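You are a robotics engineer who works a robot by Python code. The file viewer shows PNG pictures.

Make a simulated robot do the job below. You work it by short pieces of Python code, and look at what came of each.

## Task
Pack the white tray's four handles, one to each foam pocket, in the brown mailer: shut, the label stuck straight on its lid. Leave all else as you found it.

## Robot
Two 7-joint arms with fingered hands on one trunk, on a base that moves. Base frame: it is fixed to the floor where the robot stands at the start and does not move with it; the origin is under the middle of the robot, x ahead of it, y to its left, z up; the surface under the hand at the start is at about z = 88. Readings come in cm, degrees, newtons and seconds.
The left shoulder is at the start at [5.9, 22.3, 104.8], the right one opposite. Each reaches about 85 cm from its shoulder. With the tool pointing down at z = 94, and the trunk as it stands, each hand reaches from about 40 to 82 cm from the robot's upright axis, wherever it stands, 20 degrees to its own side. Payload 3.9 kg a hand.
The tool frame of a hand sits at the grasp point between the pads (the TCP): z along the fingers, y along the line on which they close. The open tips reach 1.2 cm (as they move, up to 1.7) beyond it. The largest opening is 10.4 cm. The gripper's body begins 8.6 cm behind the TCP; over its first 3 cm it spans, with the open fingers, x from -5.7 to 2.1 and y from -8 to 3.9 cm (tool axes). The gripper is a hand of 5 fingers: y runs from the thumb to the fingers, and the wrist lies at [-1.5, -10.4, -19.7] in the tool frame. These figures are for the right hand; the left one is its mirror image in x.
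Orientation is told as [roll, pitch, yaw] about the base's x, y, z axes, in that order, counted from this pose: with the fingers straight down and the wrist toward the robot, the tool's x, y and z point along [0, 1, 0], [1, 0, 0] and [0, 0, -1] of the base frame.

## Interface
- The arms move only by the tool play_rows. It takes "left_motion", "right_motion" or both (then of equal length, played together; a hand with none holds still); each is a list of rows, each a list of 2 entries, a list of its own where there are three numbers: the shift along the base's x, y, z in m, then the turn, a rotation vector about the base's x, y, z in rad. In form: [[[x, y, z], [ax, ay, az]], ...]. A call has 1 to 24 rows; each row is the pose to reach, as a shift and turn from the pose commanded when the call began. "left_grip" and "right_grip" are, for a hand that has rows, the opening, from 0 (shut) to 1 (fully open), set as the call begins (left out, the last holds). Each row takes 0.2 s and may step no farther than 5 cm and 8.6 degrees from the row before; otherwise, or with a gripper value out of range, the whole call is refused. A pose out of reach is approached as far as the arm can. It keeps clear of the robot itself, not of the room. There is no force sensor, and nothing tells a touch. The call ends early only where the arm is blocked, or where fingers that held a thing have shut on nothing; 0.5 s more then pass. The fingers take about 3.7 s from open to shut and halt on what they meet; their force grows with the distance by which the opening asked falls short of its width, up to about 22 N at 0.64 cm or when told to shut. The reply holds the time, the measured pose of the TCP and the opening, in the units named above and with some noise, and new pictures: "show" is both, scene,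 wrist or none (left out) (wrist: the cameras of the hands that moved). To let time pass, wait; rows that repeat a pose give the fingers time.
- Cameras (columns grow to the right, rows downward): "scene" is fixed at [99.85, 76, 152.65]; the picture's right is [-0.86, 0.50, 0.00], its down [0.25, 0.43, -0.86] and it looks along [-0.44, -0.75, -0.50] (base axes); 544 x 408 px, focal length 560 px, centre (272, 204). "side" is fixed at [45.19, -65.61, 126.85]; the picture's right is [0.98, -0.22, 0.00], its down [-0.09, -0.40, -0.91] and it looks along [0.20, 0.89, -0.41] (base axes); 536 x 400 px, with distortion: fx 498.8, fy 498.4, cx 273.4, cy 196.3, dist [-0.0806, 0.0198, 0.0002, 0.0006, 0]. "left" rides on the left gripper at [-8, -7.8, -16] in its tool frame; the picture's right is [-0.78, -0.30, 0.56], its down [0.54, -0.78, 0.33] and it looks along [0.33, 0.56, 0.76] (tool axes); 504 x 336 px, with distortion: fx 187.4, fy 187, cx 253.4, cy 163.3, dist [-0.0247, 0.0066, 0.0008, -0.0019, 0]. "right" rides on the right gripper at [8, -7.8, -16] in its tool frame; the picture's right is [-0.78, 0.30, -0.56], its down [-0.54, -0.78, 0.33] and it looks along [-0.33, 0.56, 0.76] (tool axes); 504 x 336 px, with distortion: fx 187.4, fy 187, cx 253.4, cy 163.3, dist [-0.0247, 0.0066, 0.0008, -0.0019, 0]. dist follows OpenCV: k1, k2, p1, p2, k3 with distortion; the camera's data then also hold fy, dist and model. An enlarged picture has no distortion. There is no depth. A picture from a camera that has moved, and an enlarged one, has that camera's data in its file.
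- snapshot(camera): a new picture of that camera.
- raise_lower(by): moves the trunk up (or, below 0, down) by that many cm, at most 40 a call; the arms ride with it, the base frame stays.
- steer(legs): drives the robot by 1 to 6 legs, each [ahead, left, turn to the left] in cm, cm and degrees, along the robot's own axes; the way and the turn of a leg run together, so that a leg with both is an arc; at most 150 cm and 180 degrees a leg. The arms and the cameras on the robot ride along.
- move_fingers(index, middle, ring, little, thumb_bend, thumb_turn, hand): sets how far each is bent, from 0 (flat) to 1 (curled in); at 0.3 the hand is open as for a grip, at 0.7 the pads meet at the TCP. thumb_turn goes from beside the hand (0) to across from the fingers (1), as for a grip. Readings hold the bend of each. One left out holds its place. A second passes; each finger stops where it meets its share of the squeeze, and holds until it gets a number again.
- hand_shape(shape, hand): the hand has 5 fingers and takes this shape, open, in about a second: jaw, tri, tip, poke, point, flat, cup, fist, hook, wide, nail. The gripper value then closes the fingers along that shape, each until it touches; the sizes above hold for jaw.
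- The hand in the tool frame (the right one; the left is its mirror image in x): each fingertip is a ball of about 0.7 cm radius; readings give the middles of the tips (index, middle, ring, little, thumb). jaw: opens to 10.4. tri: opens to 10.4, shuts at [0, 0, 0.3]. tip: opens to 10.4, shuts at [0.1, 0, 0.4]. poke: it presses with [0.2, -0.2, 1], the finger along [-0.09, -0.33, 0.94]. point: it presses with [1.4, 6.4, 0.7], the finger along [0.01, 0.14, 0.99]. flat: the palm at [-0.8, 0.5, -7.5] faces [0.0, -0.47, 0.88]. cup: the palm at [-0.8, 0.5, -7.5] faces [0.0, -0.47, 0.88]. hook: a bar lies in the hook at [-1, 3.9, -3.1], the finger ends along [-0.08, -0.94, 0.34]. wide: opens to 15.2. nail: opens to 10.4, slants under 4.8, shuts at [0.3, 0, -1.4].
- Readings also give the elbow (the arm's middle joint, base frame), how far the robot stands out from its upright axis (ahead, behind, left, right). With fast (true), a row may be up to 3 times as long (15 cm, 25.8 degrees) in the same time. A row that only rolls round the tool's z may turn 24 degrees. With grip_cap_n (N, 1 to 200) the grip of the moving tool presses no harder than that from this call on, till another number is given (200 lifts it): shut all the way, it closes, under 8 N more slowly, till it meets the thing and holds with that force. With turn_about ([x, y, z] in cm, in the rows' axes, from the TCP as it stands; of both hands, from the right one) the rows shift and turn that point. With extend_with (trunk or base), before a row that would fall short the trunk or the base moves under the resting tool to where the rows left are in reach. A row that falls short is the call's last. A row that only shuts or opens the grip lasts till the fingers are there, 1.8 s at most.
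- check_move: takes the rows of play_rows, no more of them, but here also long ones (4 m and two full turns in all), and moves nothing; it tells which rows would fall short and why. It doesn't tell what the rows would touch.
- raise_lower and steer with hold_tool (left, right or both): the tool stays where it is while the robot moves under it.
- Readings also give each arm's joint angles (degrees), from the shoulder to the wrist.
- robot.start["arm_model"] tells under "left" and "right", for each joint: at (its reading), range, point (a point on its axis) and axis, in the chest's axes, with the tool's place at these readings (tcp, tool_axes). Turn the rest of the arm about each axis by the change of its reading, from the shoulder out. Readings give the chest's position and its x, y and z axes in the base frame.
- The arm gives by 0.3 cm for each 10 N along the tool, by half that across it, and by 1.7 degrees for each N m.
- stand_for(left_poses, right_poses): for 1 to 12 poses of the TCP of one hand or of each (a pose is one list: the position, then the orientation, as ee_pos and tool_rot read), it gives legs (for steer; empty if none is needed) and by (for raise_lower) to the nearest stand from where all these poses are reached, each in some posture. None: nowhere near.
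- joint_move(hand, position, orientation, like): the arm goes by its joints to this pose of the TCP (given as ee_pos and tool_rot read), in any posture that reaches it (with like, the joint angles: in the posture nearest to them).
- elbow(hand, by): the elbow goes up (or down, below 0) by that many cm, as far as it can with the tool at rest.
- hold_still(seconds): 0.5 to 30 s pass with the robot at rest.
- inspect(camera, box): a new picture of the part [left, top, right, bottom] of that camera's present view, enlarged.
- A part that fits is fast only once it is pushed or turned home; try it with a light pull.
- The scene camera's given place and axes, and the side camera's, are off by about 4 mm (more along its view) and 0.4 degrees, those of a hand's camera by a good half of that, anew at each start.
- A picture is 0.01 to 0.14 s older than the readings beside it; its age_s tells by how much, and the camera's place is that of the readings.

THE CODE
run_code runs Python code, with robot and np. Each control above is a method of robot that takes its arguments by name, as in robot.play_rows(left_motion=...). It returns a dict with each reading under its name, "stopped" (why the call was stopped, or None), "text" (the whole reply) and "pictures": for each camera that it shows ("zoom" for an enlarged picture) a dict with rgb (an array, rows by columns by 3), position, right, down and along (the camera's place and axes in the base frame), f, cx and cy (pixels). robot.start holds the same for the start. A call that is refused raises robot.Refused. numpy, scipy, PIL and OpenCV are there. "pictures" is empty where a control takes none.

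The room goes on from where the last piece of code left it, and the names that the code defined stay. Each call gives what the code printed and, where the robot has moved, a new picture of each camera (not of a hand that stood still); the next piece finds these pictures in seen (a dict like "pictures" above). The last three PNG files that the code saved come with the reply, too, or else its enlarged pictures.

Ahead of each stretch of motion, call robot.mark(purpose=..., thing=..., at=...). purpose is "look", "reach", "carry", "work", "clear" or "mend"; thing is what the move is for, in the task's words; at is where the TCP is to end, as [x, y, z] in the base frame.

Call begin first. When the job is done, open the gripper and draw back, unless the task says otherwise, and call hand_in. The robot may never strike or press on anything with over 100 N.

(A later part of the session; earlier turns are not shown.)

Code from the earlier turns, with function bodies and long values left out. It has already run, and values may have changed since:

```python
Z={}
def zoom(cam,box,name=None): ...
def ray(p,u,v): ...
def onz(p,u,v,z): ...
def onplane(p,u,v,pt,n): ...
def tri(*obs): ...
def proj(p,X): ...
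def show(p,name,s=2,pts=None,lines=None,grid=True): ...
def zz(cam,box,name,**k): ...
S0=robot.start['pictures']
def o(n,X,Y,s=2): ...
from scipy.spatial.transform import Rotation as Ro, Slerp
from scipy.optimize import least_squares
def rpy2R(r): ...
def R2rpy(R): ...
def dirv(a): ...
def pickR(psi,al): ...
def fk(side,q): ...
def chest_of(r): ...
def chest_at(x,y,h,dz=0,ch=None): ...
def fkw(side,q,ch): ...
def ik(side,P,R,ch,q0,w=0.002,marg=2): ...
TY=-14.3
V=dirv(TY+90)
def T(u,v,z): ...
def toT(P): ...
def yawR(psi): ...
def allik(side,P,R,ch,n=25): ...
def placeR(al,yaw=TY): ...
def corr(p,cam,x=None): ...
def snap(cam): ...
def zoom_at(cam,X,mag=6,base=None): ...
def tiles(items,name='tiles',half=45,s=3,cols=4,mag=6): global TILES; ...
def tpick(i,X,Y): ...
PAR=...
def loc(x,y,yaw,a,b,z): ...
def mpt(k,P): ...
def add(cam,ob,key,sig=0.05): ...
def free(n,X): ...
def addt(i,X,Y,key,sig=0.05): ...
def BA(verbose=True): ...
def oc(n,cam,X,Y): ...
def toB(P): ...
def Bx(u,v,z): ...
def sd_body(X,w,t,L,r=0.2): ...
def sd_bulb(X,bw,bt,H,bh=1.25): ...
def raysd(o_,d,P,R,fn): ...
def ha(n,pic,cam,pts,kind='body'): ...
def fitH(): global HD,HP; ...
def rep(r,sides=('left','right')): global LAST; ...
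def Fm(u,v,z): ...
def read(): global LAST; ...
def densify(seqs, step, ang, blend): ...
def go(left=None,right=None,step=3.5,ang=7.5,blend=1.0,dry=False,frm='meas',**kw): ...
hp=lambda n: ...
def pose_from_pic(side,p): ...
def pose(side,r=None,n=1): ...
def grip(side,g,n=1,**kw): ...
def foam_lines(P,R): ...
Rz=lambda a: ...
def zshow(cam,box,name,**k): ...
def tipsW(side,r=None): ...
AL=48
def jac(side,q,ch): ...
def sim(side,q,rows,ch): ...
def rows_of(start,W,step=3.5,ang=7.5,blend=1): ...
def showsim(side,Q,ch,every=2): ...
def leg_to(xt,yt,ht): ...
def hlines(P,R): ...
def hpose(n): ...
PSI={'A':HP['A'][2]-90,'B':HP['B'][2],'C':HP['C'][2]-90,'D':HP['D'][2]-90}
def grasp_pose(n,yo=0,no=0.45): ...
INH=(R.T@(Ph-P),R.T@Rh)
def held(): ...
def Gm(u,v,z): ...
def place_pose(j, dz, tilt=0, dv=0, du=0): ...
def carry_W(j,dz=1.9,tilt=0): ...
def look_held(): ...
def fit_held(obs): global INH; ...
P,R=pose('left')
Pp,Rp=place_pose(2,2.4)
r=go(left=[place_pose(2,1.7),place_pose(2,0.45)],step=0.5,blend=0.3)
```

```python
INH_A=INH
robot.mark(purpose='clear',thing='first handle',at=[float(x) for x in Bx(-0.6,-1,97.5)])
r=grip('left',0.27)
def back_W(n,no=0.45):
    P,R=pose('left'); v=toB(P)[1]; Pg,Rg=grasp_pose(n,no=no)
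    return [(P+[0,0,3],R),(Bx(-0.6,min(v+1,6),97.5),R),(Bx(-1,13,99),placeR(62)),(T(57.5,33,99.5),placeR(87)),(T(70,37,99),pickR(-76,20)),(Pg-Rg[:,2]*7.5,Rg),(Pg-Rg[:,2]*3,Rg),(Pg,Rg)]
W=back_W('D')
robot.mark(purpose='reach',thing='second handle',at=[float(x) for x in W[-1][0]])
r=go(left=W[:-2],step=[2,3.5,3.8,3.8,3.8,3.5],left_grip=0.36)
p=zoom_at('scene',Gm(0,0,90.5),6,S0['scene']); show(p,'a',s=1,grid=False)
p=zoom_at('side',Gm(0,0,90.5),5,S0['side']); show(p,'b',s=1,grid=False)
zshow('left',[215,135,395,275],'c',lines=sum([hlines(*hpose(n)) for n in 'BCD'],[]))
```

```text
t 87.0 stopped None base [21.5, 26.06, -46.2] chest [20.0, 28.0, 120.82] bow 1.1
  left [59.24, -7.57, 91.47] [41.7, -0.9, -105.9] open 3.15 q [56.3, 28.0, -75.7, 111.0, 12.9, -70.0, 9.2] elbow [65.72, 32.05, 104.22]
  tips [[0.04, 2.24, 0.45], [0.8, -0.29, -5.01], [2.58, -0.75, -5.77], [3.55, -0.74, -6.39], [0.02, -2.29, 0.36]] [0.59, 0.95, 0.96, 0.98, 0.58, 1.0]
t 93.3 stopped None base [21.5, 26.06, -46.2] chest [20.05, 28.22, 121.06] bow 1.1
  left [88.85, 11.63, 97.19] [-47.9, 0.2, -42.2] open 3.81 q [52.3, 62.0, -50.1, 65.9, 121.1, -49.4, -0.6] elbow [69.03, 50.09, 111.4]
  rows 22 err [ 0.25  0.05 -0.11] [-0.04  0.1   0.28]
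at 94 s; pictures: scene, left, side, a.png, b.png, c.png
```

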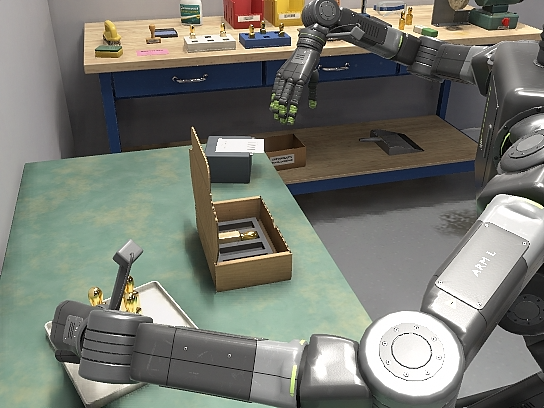

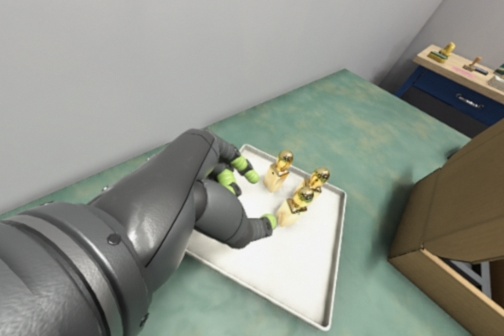

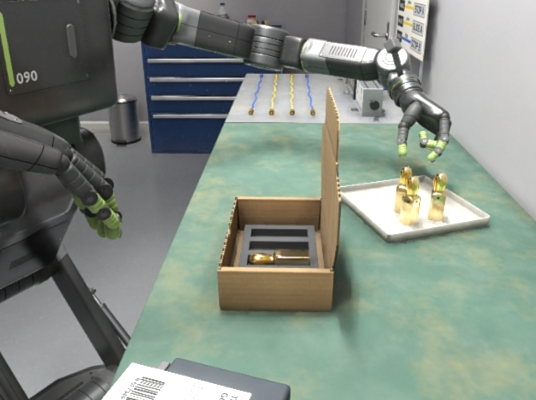

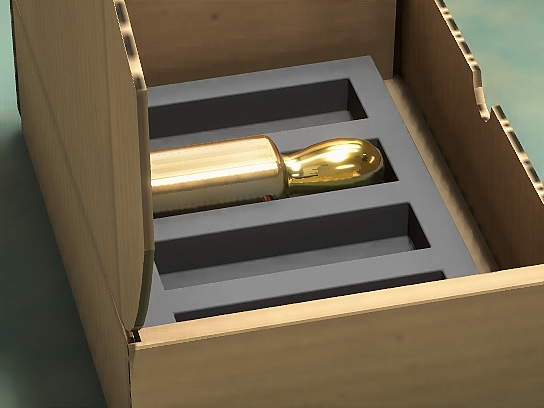

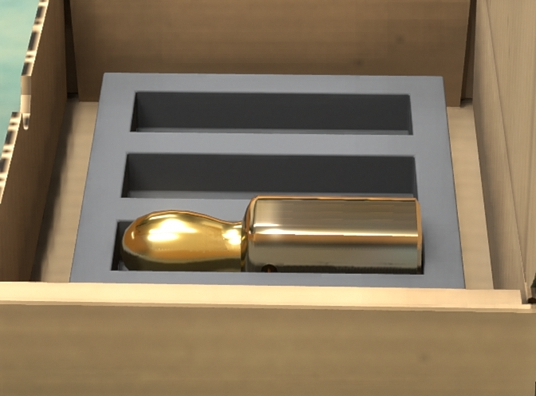

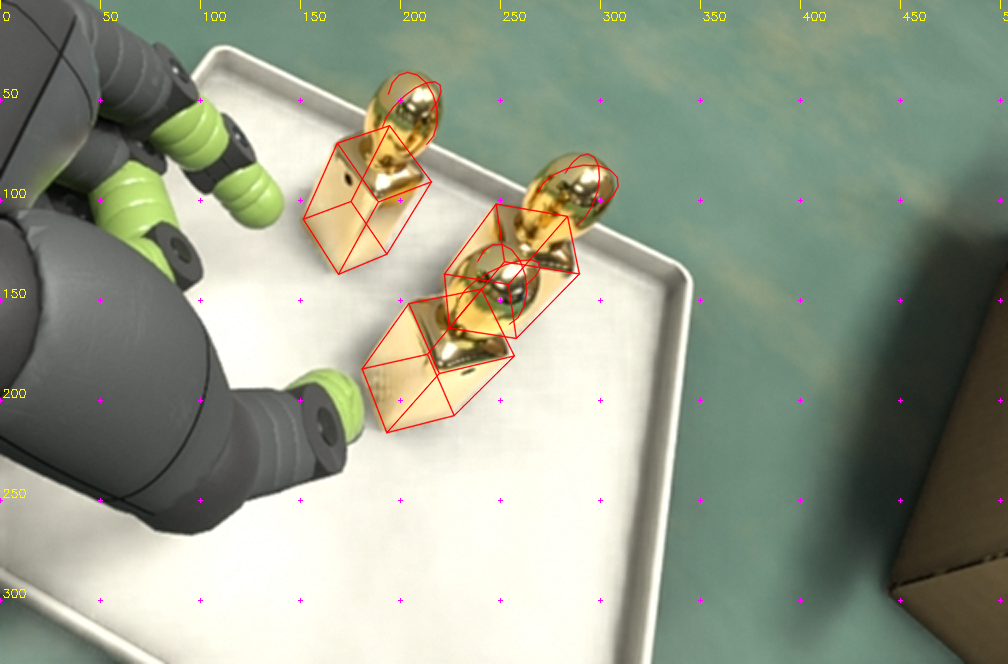

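```python
def pick_and_carry(n,W,name,j,tilt,dz=2.4):
    global INH
    r=go(left=W[-2:],step=[2.5,1.2])
    r=grip('left',0.0)
    P,R=pose('left'); Ph,Rh=hpose(n); INH=(R.T@(Ph-P),R.T@Rh)
    if not 1.3<r['left_opening']<2.4: print('odd opening'); return
    robot.mark(purpose='carry',thing=name,at=[float(x) for x in place_pose(j,0.5,tilt)[0]])
    Wc=[(P+[0,0,2],R),(P+[0.3,1.5,8],R)]+carry_W(j,dz,tilt)
    if n!='B': Wc[2]=(T(78,35,102.5),pickR(min(PSI[n]-8,-55),36))
    r=go(left=Wc,step=[1.5,2.5,3.8,3.8,3.8,3.8,3.8,2.5,1.5]); print(r['left_fingertips'])
    look_held()
pick_and_carry('D',W,'second handle',3,-6,3.0)
```

```text
t 98.2 stopped None base [21.5, 26.06, -46.2] chest [20.04, 28.2, 121.01] bow 1.1
  left [84.93, 7.45, 92.44] [-48.1, 0.3, -42.7] open 3.81 q [49.2, 58.8, -54.4, 71.1, 118.9, -39.8, 1.8] elbow [68.0, 49.18, 109.71]
  rows 6 err [-0.07 -0.05  0.23] [-0.01  0.15 -0.28]
t 100.5 stopped None base [21.5, 26.06, -46.2] chest [20.03, 28.11, 120.9] bow 1.1
  left [84.99, 7.53, 92.33] [-48.1, 0.4, -42.7] open 1.88 q [49.2, 58.8, -54.4, 71.1, 118.8, -39.8, 1.9] elbow [68.0, 49.18, 109.71]
  tips [[-0.35, 1.62, 0.4], [0.81, -0.32, -5.26], [2.48, -0.6, -6.07], [3.61, -0.7, -6.72], [0.04, -1.39, 0.2]] [0.63, 0.97, 0.99, 1.0, 0.64, 1.0]
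t 108.0 stopped None base [21.5, 26.06, -46.2] chest [19.99, 27.99, 120.89] bow 1.1
  left [58.1, -11.25, 93.7] [41.9, -5.7, -103.6] open 1.83 q [59.4, 22.8, -76.6, 107.2, 10.5, -70.4, 14.6] elbow [65.24, 28.98, 104.86]
  rows 26 err [ 0.    0.02 -0.07] [-0.01  0.04 -0.11]
[[-0.35, 1.62, 0.4], [0.81, -0.14, -5.78], [2.49, -0.36, -6.5], [3.76, -0.49, -7.15], [-0.28, -1.52, 0.29]]
at 110 s; pictures: scene, left, side, a.png, b.png, c.png
```

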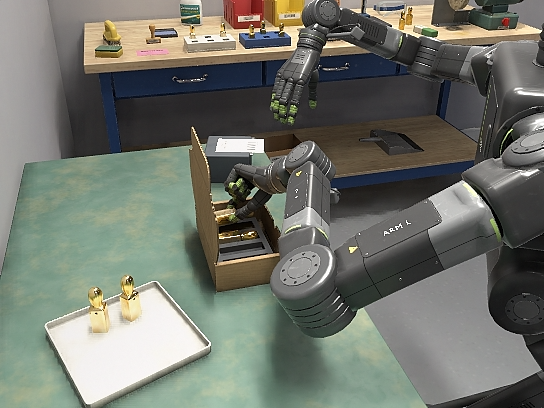

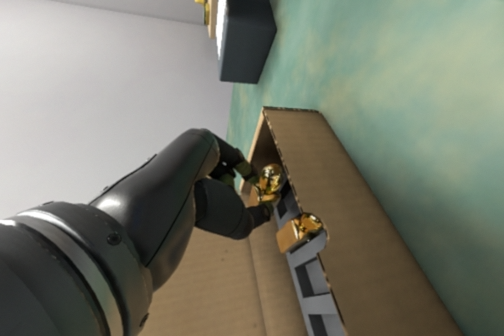

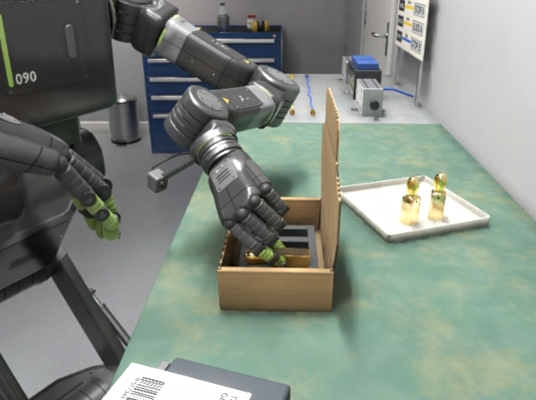

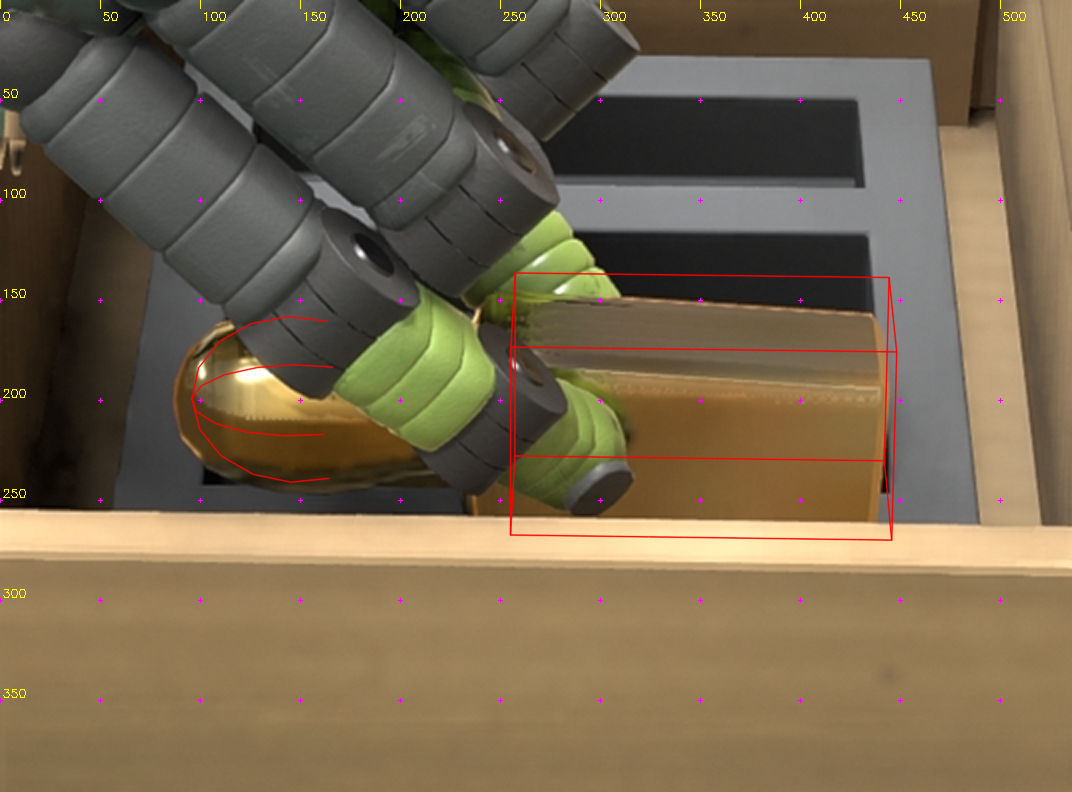

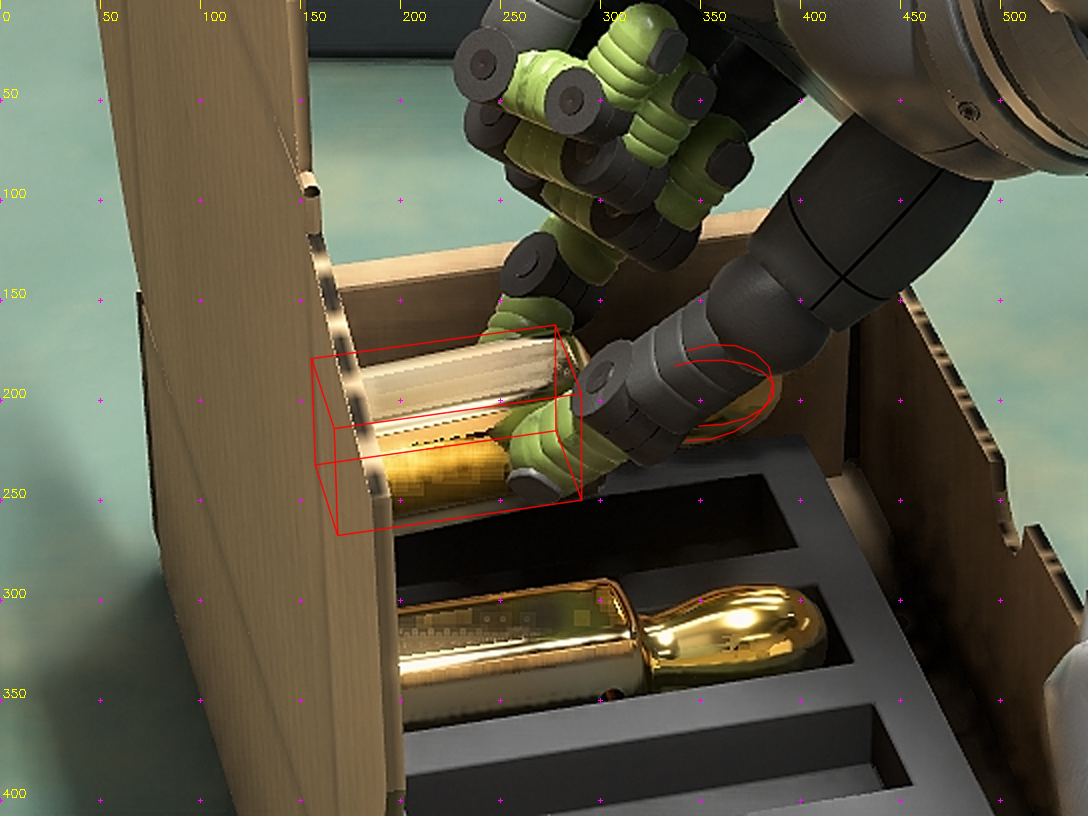

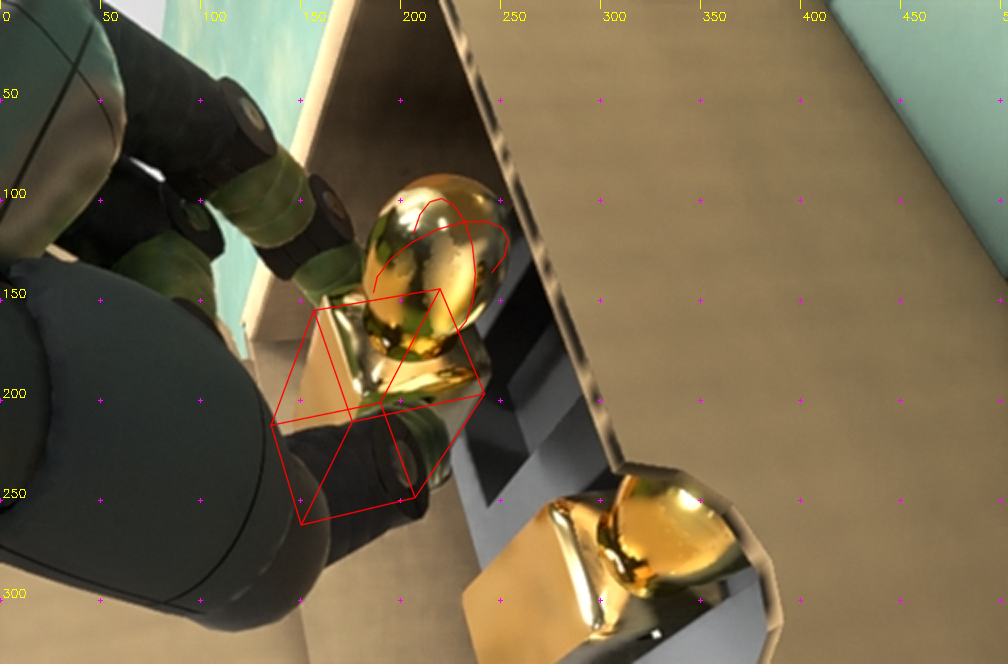

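```python
HD[4]=1.15; HD[5]=1.03
fit_held([('a','body',[(625,298),(860,314),(886,380),(880,500)]),('a','bulb',[(174,400),(310,492),(215,328)]),('b','body',[(365,366),(520,338),(400,531),(540,505)]),('b','bulb',[(782,385),(710,444)]),('c','bulb',[(450,174),(510,240),(365,255),(395,197)]),('c','body',[(276,415),(316,325),(490,375),(455,436)])])
P,R=pose('left'); Pp,Rp=place_pose(3,3.0,-6); print(toB(Pp)-toB(P),np.degrees(Rz(TY).T@Ro.from_matrix(Rp@R.T).as_rotvec()),toB(tipsW('left')))
for nm,obs in dict(PIP=[('a','side',370,255),('c','left',255,115)],DIP=[('a','side',526,366),('b','scene',526,262)],IP=[('b','scene',598,378)]).items():
    pass
X=tri(oc('a','side',526,366),oc('b','scene',526,262)); print('DIP disc',X,R.T@(X[0]-P))
Pp,Rp=place_pose(3,0.8,-6)
print(toB(Pp+np.array([[-.3,1.9,.4],[-.4,2.9,-.8],[-.6,3.8,-3.4],[0,-2,.3],[0,-3,-1.6]])@Rp.T))
```

```text
res [ 0.3 -0.6  0.1  1.5  0.4 -0.5 -0.1 -0.  -1.  -0.4  0.6  0.5 -0.2  1.8 -0.6 -0.1  0.3  5.  -0.1  0.6  0.2]
centre in foam frame [-0.19 -6.11 92.95] rot [-7.37  3.23  0.38]
[0.14 0.1  0.21] [ 1.39 -3.23 -0.21] [[  0.52  -7.72  93.33]
 [ -2.75  -5.45  98.5 ]
 [ -1.98  -5.06 100.13]
 [ -1.47  -4.8  101.44]
 [  0.48  -4.59  93.14]]
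DIP disc (array([ 57.01, -13.44,  94.98]), [0.0, 0.0]) [ 0.4   2.53 -1.04]
[[ 0.72 -7.89 91.35]
 [-0.21 -8.82 92.2 ]
 [-2.19 -9.59 93.96]
 [ 0.87 -3.98 91.34]
 [-0.48 -2.88 92.6 ]]
at 113 s; pictures: none, as the robot has not moved
```

```python
r=go(left=[place_pose(3,1.9,-10,0.15,-0.05),place_pose(3,0.85,-10,0.15,-0.05)],step=0.5,blend=0.3); print(r['left_fingertips'])
look_held()
```

```text
t 116.9 stopped None base [21.5, 26.06, -46.2] chest [19.97, 27.99, 120.9] bow 1.1
  left [58.32, -11.05, 91.81] [45.3, -8.2, -104.3] open 1.83 q [55.6, 23.9, -78.3, 107.2, 1.6, -67.1, 17.3] elbow [64.48, 30.28, 103.45]
  rows 6 err [-0.04  0.05 -0.07] [ 0.08 -0.19 -0.06]
[[-0.35, 1.62, 0.4], [0.81, -0.14, -5.78], [2.49, -0.36, -6.5], [3.76, -0.49, -7.15], [-0.28, -1.4, 0.32]]
at 119 s; pictures: scene, left, side, a.png, b.png, c.png
```

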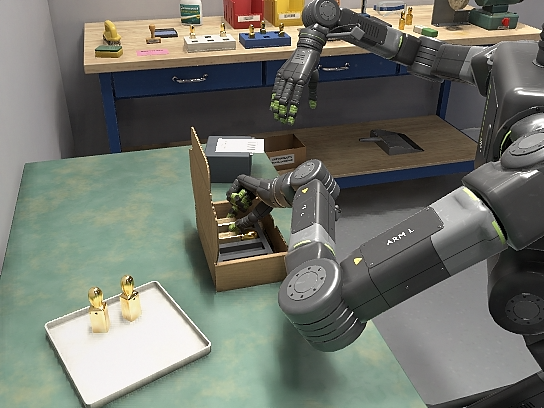

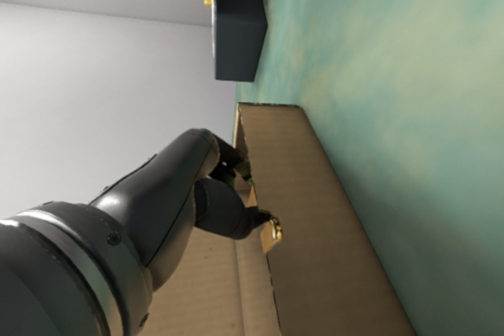

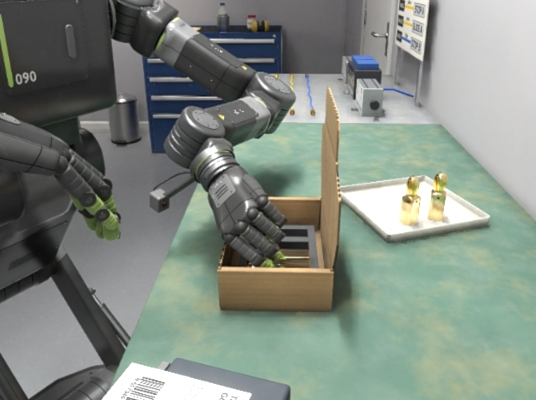

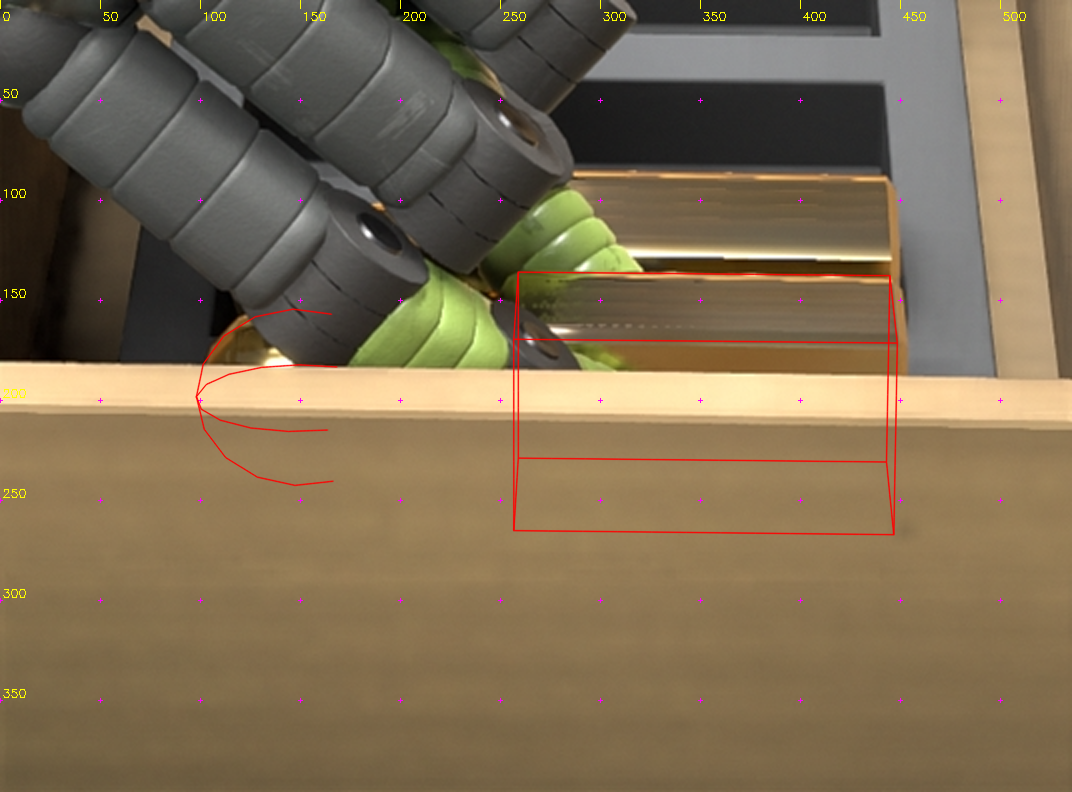

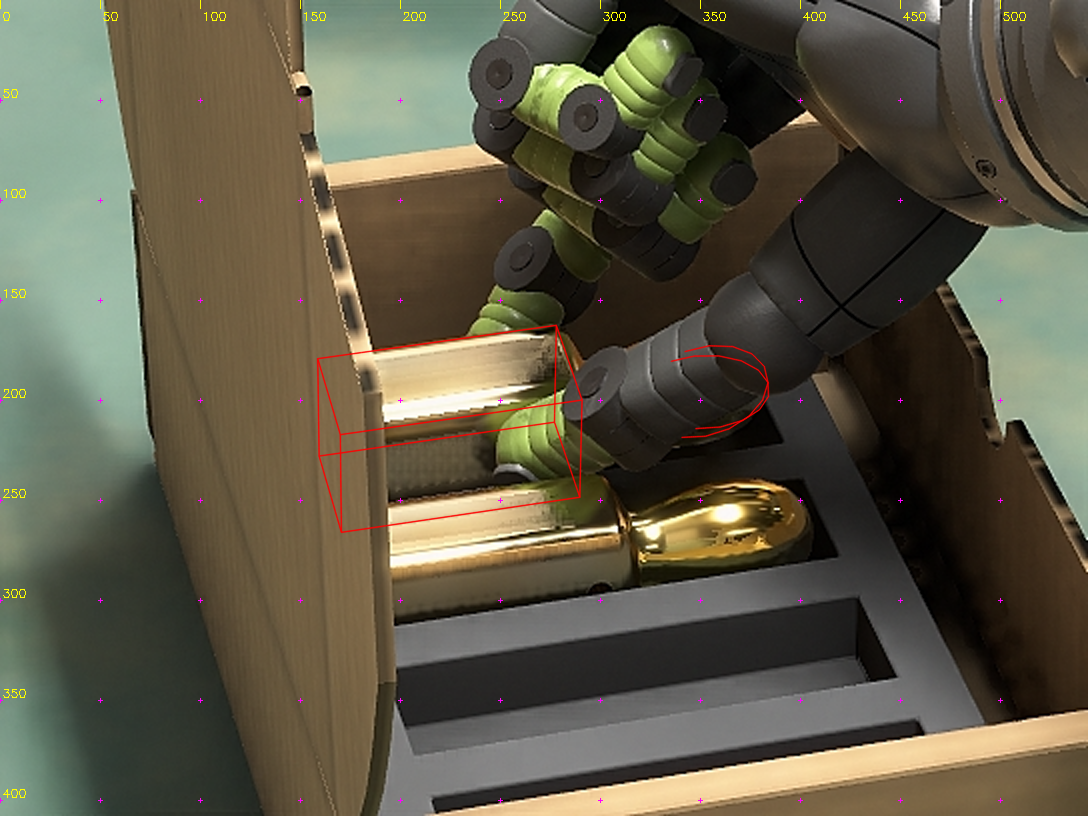

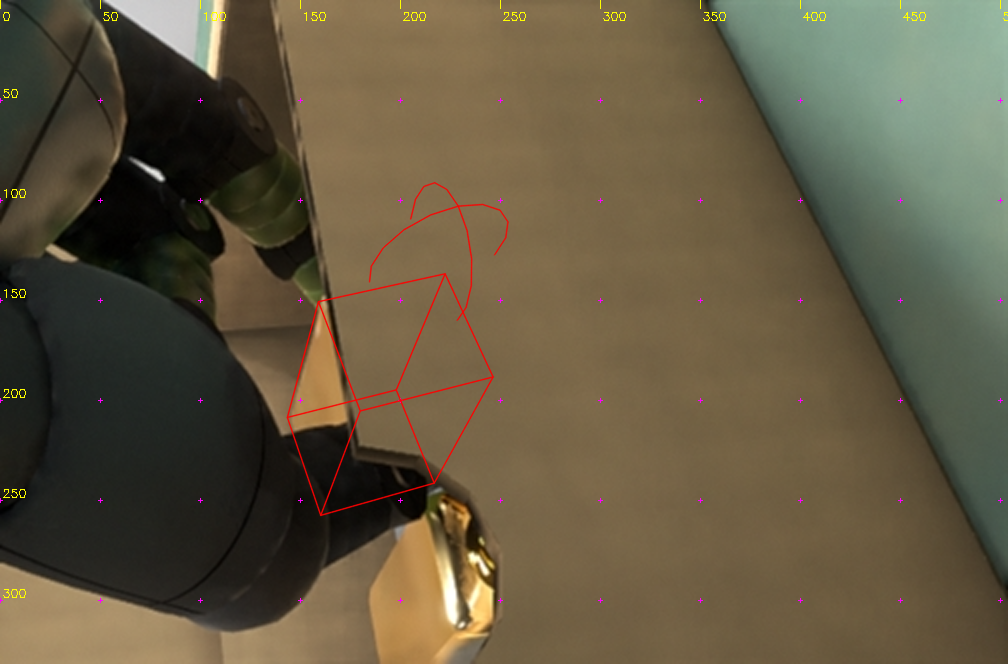

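```python
def release_and_back(name,nxt,nname,g,g2,dv=0,no=0.45):
    P,R=pose('left')
    robot.mark(purpose='clear',thing=name,at=[float(x) for x in P+[0,0,3.5]+dv*V])
    grip('left',g)
    go(left=[(P+[0,0,3.5]+dv*V,R)],step=1.8)
    W=back_W(nxt,no)[1:]; W[0]=(W[0][0],placeR(AL+3))
    robot.mark(purpose='reach',thing=nname,at=[float(x) for x in W[-1][0]])
    go(left=W[:-2],step=[3.5,3.8,3.8,3.8,3.5],left_grip=g2)
    p=zoom_at('scene',Gm(0,0,90.5),6,S0['scene']); show(corr(p,'scene'),'a',lines=foam_lines(Gm(0,0,PAR['gz']),Rz(PAR['gyaw']))[2:])
    p=zoom_at('side',Gm(0,0,90.5),5,S0['side']); show(corr(p,'side'),'b',lines=foam_lines(Gm(0,0,PAR['gz']),Rz(PAR['gyaw']))[2:])
    zshow('left',[215,135,395,275],'c',lines=hlines(*hpose(nxt)),s=1,grid=False)
    return W
W=release_and_back('second handle','B','third handle',0.235,0.39,0.7,0.45)
```

```text
t 122.2 stopped None base [21.5, 26.06, -46.2] chest [19.94, 28.0, 120.9] bow 1.1
  left [58.18, -10.94, 91.9] [45.4, -8.2, -104.3] open 2.58 q [55.6, 23.9, -78.3, 107.3, 1.6, -67.1, 17.3] elbow [64.48, 30.28, 103.45]
  tips [[-0.37, 1.89, 0.44], [0.81, -0.14, -5.78], [2.49, -0.36, -6.5], [3.76, -0.49, -7.15], [-0.14, -1.6, 0.26]] [0.6, 1.0, 1.0, 1.0, 0.62, 1.0]
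t 123.5 stopped None base [21.5, 26.06, -46.2] chest [19.97, 28.02, 120.89] bow 1.1
  left [58.4, -10.2, 95.31] [45.3, -8.2, -104.3] open 2.03 q [59.2, 25.3, -77.1, 111.4, 6.2, -70.6, 16.1] elbow [65.7, 30.29, 105.11]
  rows 3 err [ 0.02 -0.01  0.01] [-0.02  0.04 -0.07]
t 130.1 stopped None base [21.5, 26.06, -46.2] chest [20.17, 28.19, 120.81] bow 1.1
  left [92.25, 8.39, 97.27] [-48.0, 0.3, -30.7] open 3.73 q [56.8, 59.3, -55.0, 65.4, 110.9, -39.4, 14.9] elbow [69.32, 48.22, 111.6]
  rows 23 err [ 0.03 -0.13  0.04] [ 0.11  0.12 -0.05]
at 132 s; pictures: scene, left, side, a.png, b.png, c.png
```

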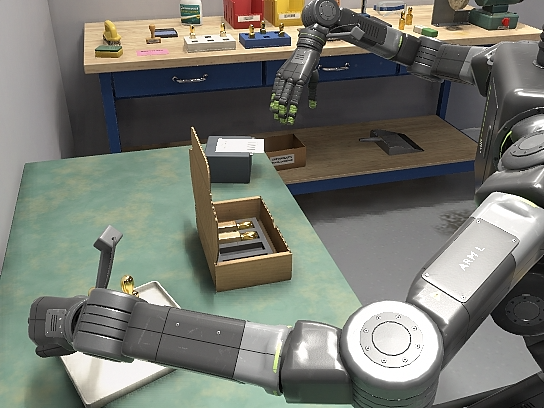

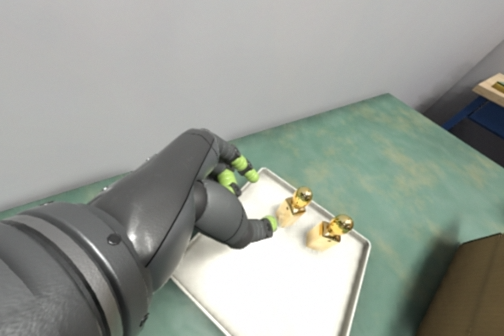

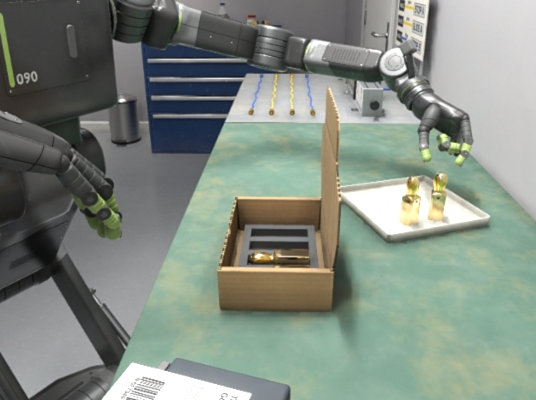

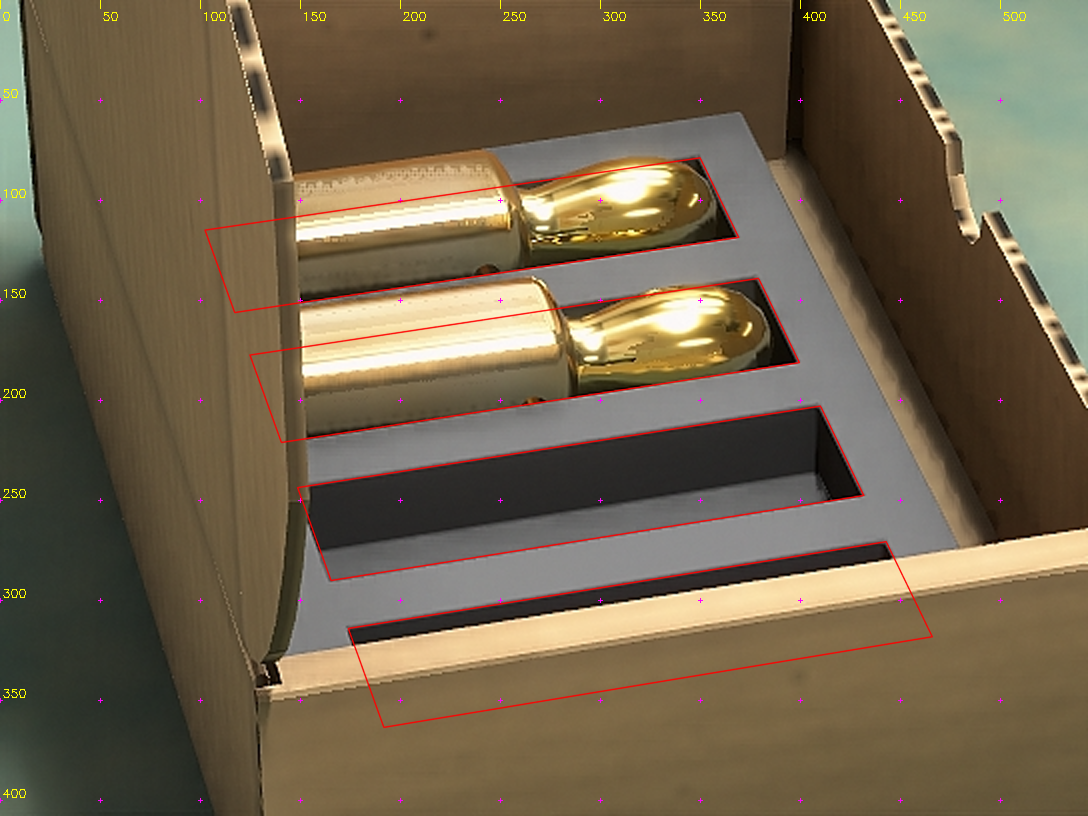

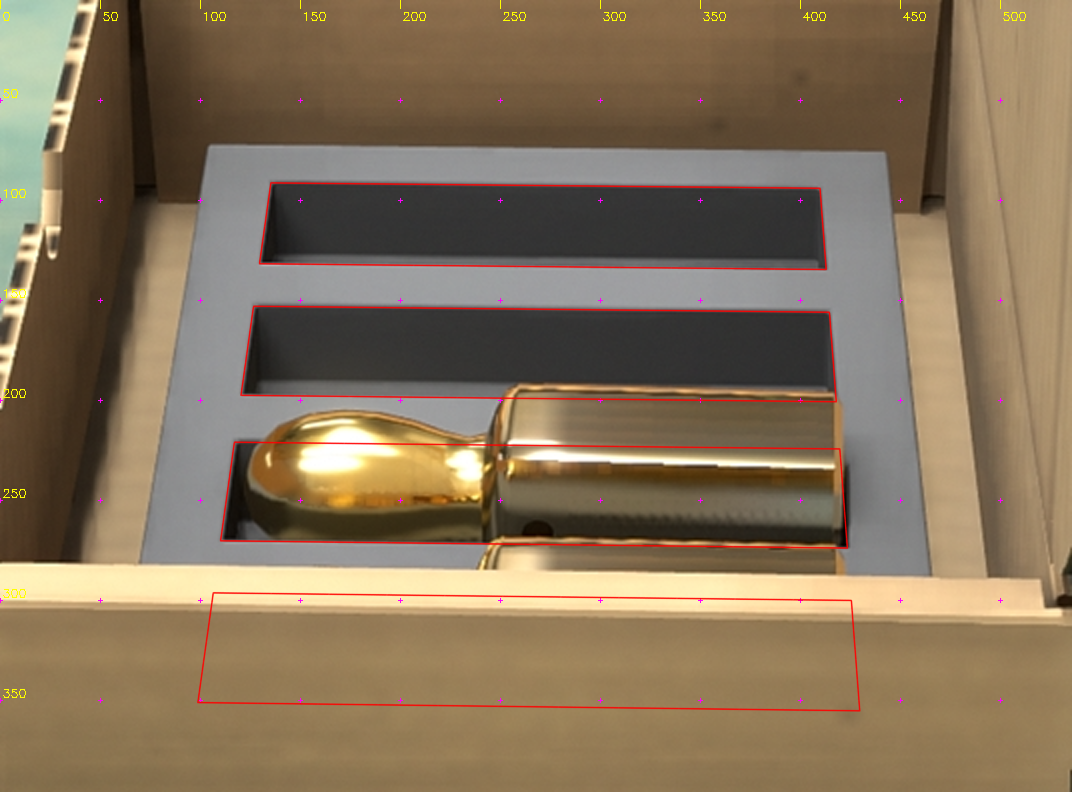

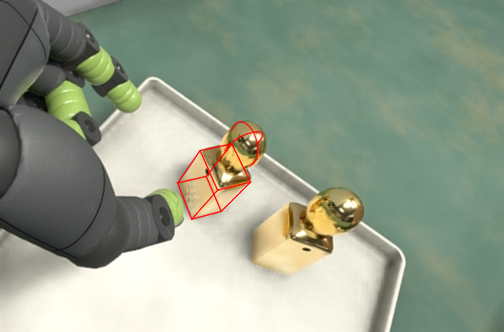

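```python
pick_and_carry('B',W,'third handle',1,0,2.4)
```

```text
t 135.7 stopped None base [21.5, 26.06, -46.2] chest [20.16, 28.17, 120.81] bow 1.1
  left [89.29, 3.75, 92.1] [-47.9, -0.1, -30.6] open 3.73 q [54.9, 53.7, -59.7, 65.8, 107.4, -30.6, 17.7] elbow [68.95, 45.31, 109.37]
  rows 6 err [0.05 0.01 0.01] [-0.09 -0.31 -0.01]
t 137.5 stopped None base [21.5, 26.06, -46.2] chest [20.16, 28.16, 120.81] bow 1.1
  left [89.28, 3.71, 92.12] [-47.9, -0.2, -30.6] open 1.59 q [54.9, 53.7, -59.8, 65.9, 107.4, -30.6, 17.9] elbow [68.95, 45.31, 109.37]
  tips [[-0.02, 1.64, 0.44], [0.92, -0.28, -5.36], [2.38, -0.67, -6.11], [3.54, -0.84, -6.67], [-0.08, -1.71, 0.27]] [0.62, 0.97, 0.99, 1.0, 0.63, 1.0]
t 145.3 stopped None base [21.5, 26.06, -46.2] chest [20.02, 28.03, 120.87] bow 1.1
  left [59.92, -3.72, 93.08] [42.2, 0.1, -104.0] open 1.53 q [59.9, 34.0, -79.1, 119.2, 14.4, -74.3, 13.8] elbow [67.58, 34.74, 106.74]
  rows 26 err [-0.09  0.16 -0.21] [-0.08  0.06  0.28]
[[-0.02, 1.64, 0.44], [0.81, -0.27, -5.96], [2.5, -0.45, -6.62], [3.69, -0.54, -7.04], [-0.08, -1.71, 0.27]]
at 147 s; pictures: scene, left, side, a.png, b.png, c.png
```

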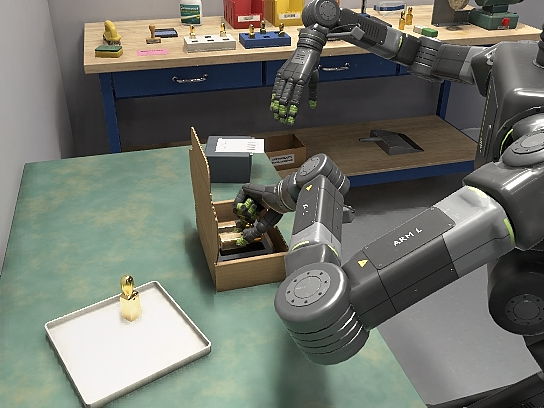

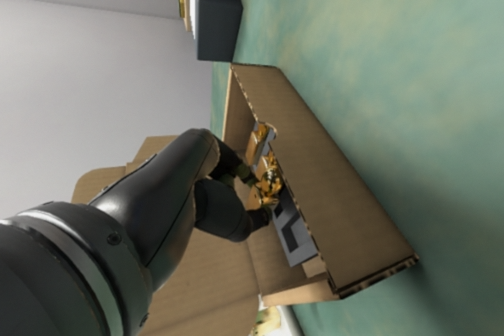

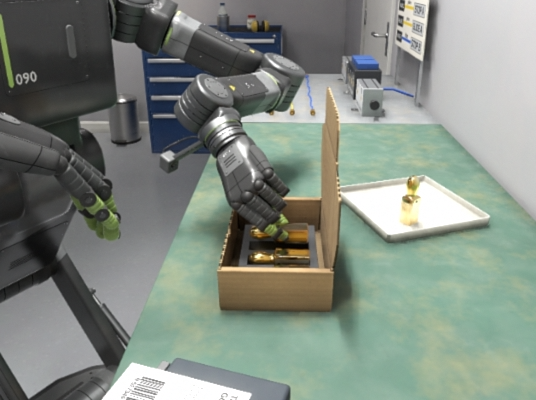

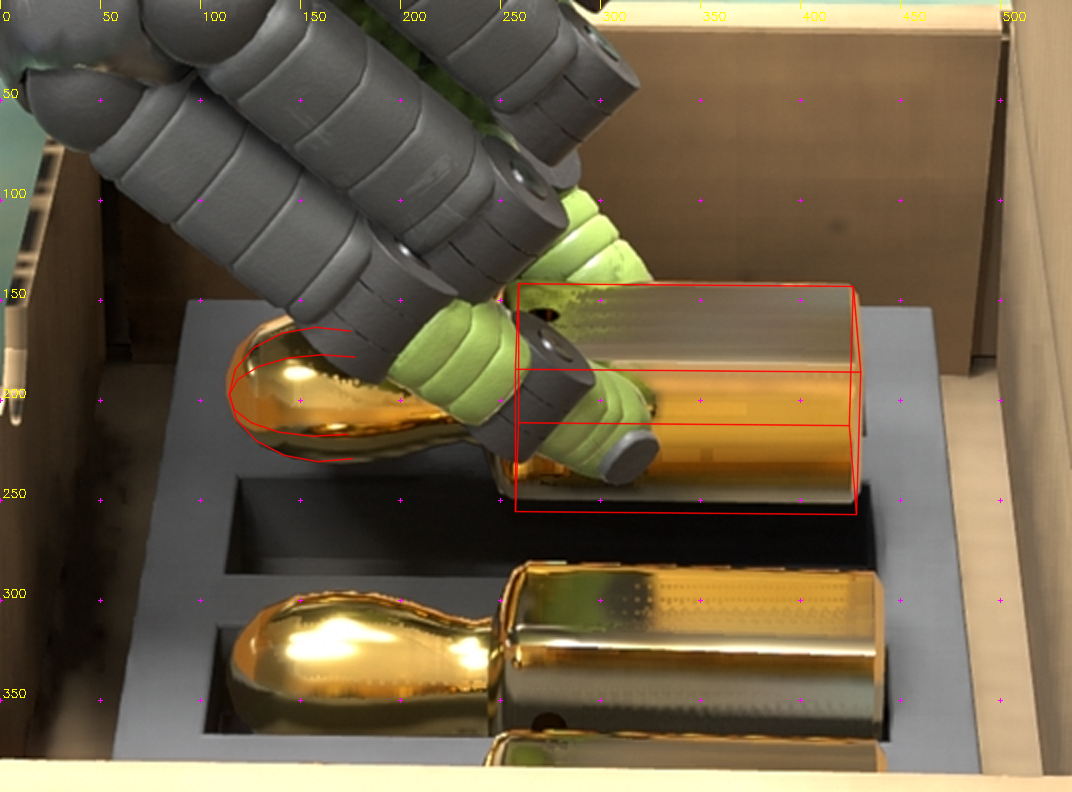

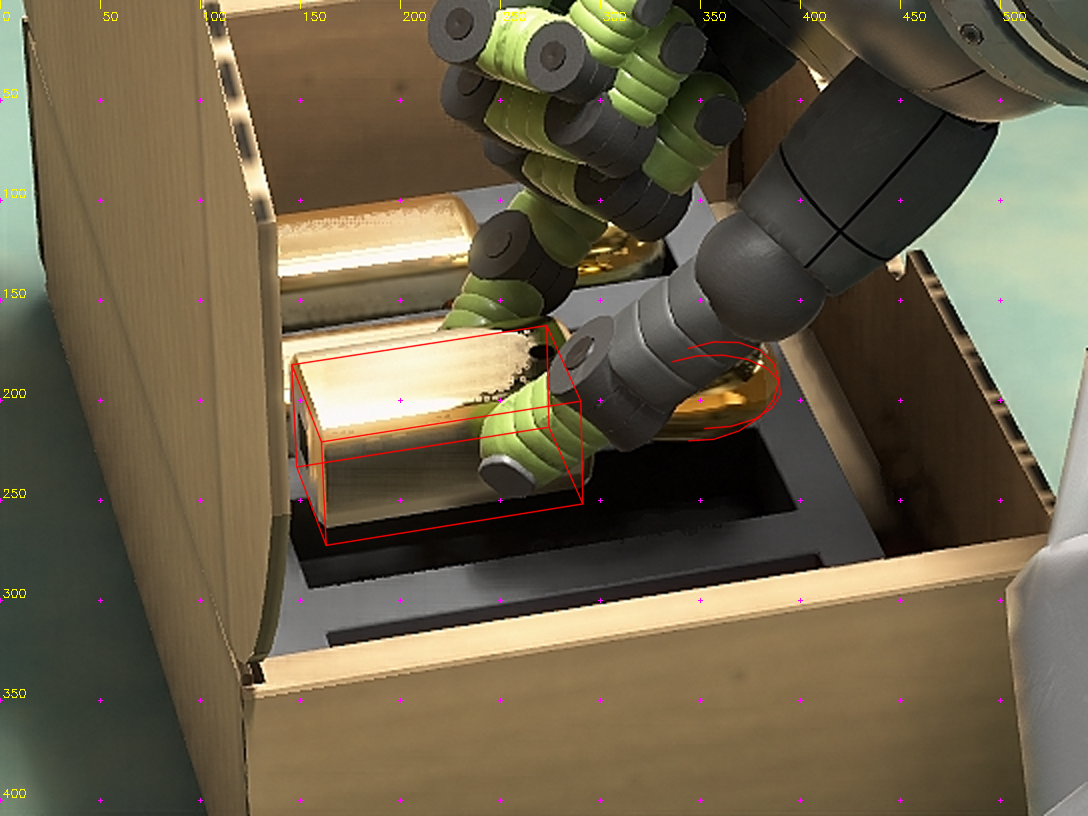

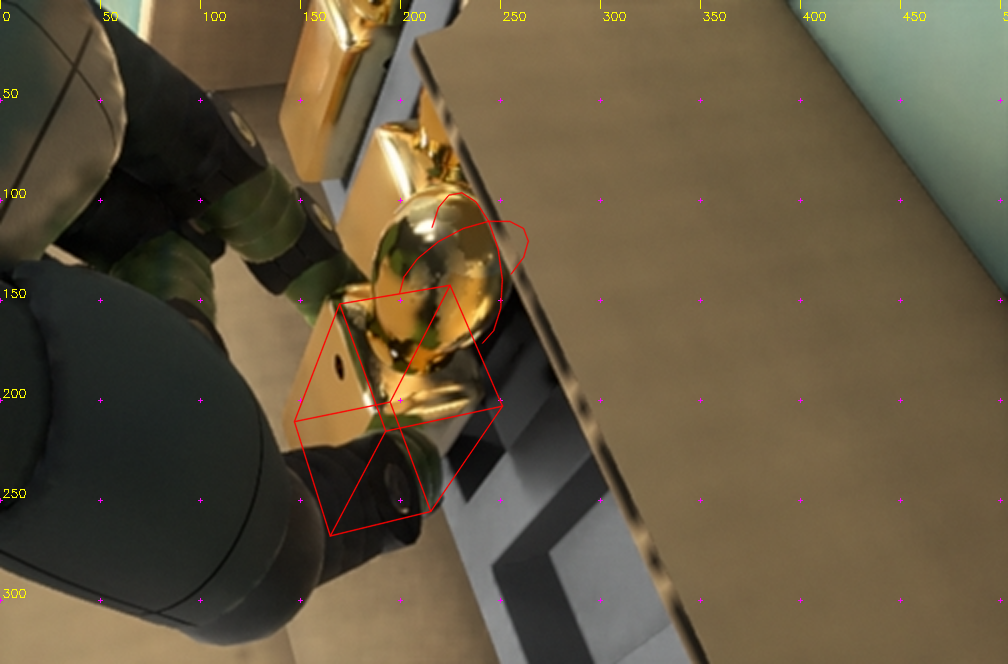

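```python
fit_held([('a','body',[(660,282),(845,283),(864,400),(530,501),(845,503)]),('a','bulb',[(226,385),(335,463),(285,318)]),('b','body',[(305,353),(435,331),(335,526),(490,502),(570,487),(301,460)]),('b','bulb',[(781,380),(705,439)]),('c','bulb',[(445,187),(508,280),(372,275),(398,212)]),('c','body',[(284,435),(326,320),(478,390),(445,455)])])
P,R=pose('left'); Pp,Rp=place_pose(1,2.4); print(toB(Pp)-toB(P),np.degrees(Rz(TY).T@Ro.from_matrix(Rp@R.T).as_rotvec()),toB(tipsW('left')))
```

```text
res [ 0.4  0.6  1.8  1.2  0.8  0.5 -1.  -1.5 -0.1  0.9  0.4  1.2  0.2 -1.7  1.5  0.7 -0.5 -2.3  2.3 -0.5  1.5 -0.9 -2.5 -0.6]
centre in foam frame [-0.14  1.98 92.35] rot [-0.98  0.16  0.43]
[0.13 0.   0.02] [ 0.98 -0.16 -0.43] [[  0.81   0.12  92.72]
 [ -2.87   2.02  98.03]
 [ -2.06   2.2   99.65]
 [ -1.46   2.3  100.76]
 [  0.64   3.47  92.81]]
at 150 s; pictures: none, as the robot has not moved
```

```python
r=go(left=[place_pose(1,1.7,0,0,-0.03),place_pose(1,0.72,0,0,-0.03)],step=0.5,blend=0.3); print(r['left_fingertips'])
look_held()
```

```text
t 153.4 stopped None base [21.5, 26.06, -46.2] chest [20.02, 28.04, 120.87] bow 1.1
  left [60.05, -3.5, 91.48] [42.5, 1.2, -104.4] open 1.53 q [58.7, 33.7, -80.1, 117.6, 13.2, -72.9, 13.3] elbow [67.64, 34.6, 105.65]
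  rows 5 err [ 0.03  0.06 -0.04] [-0.02 -0.11 -0.02]
[[-0.02, 1.64, 0.44], [0.81, -0.27, -5.96], [2.5, -0.45, -6.62], [3.69, -0.54, -7.04], [-0.08, -1.71, 0.27]]
at 155 s; pictures: scene, left, side, a.png, b.png, c.png
```

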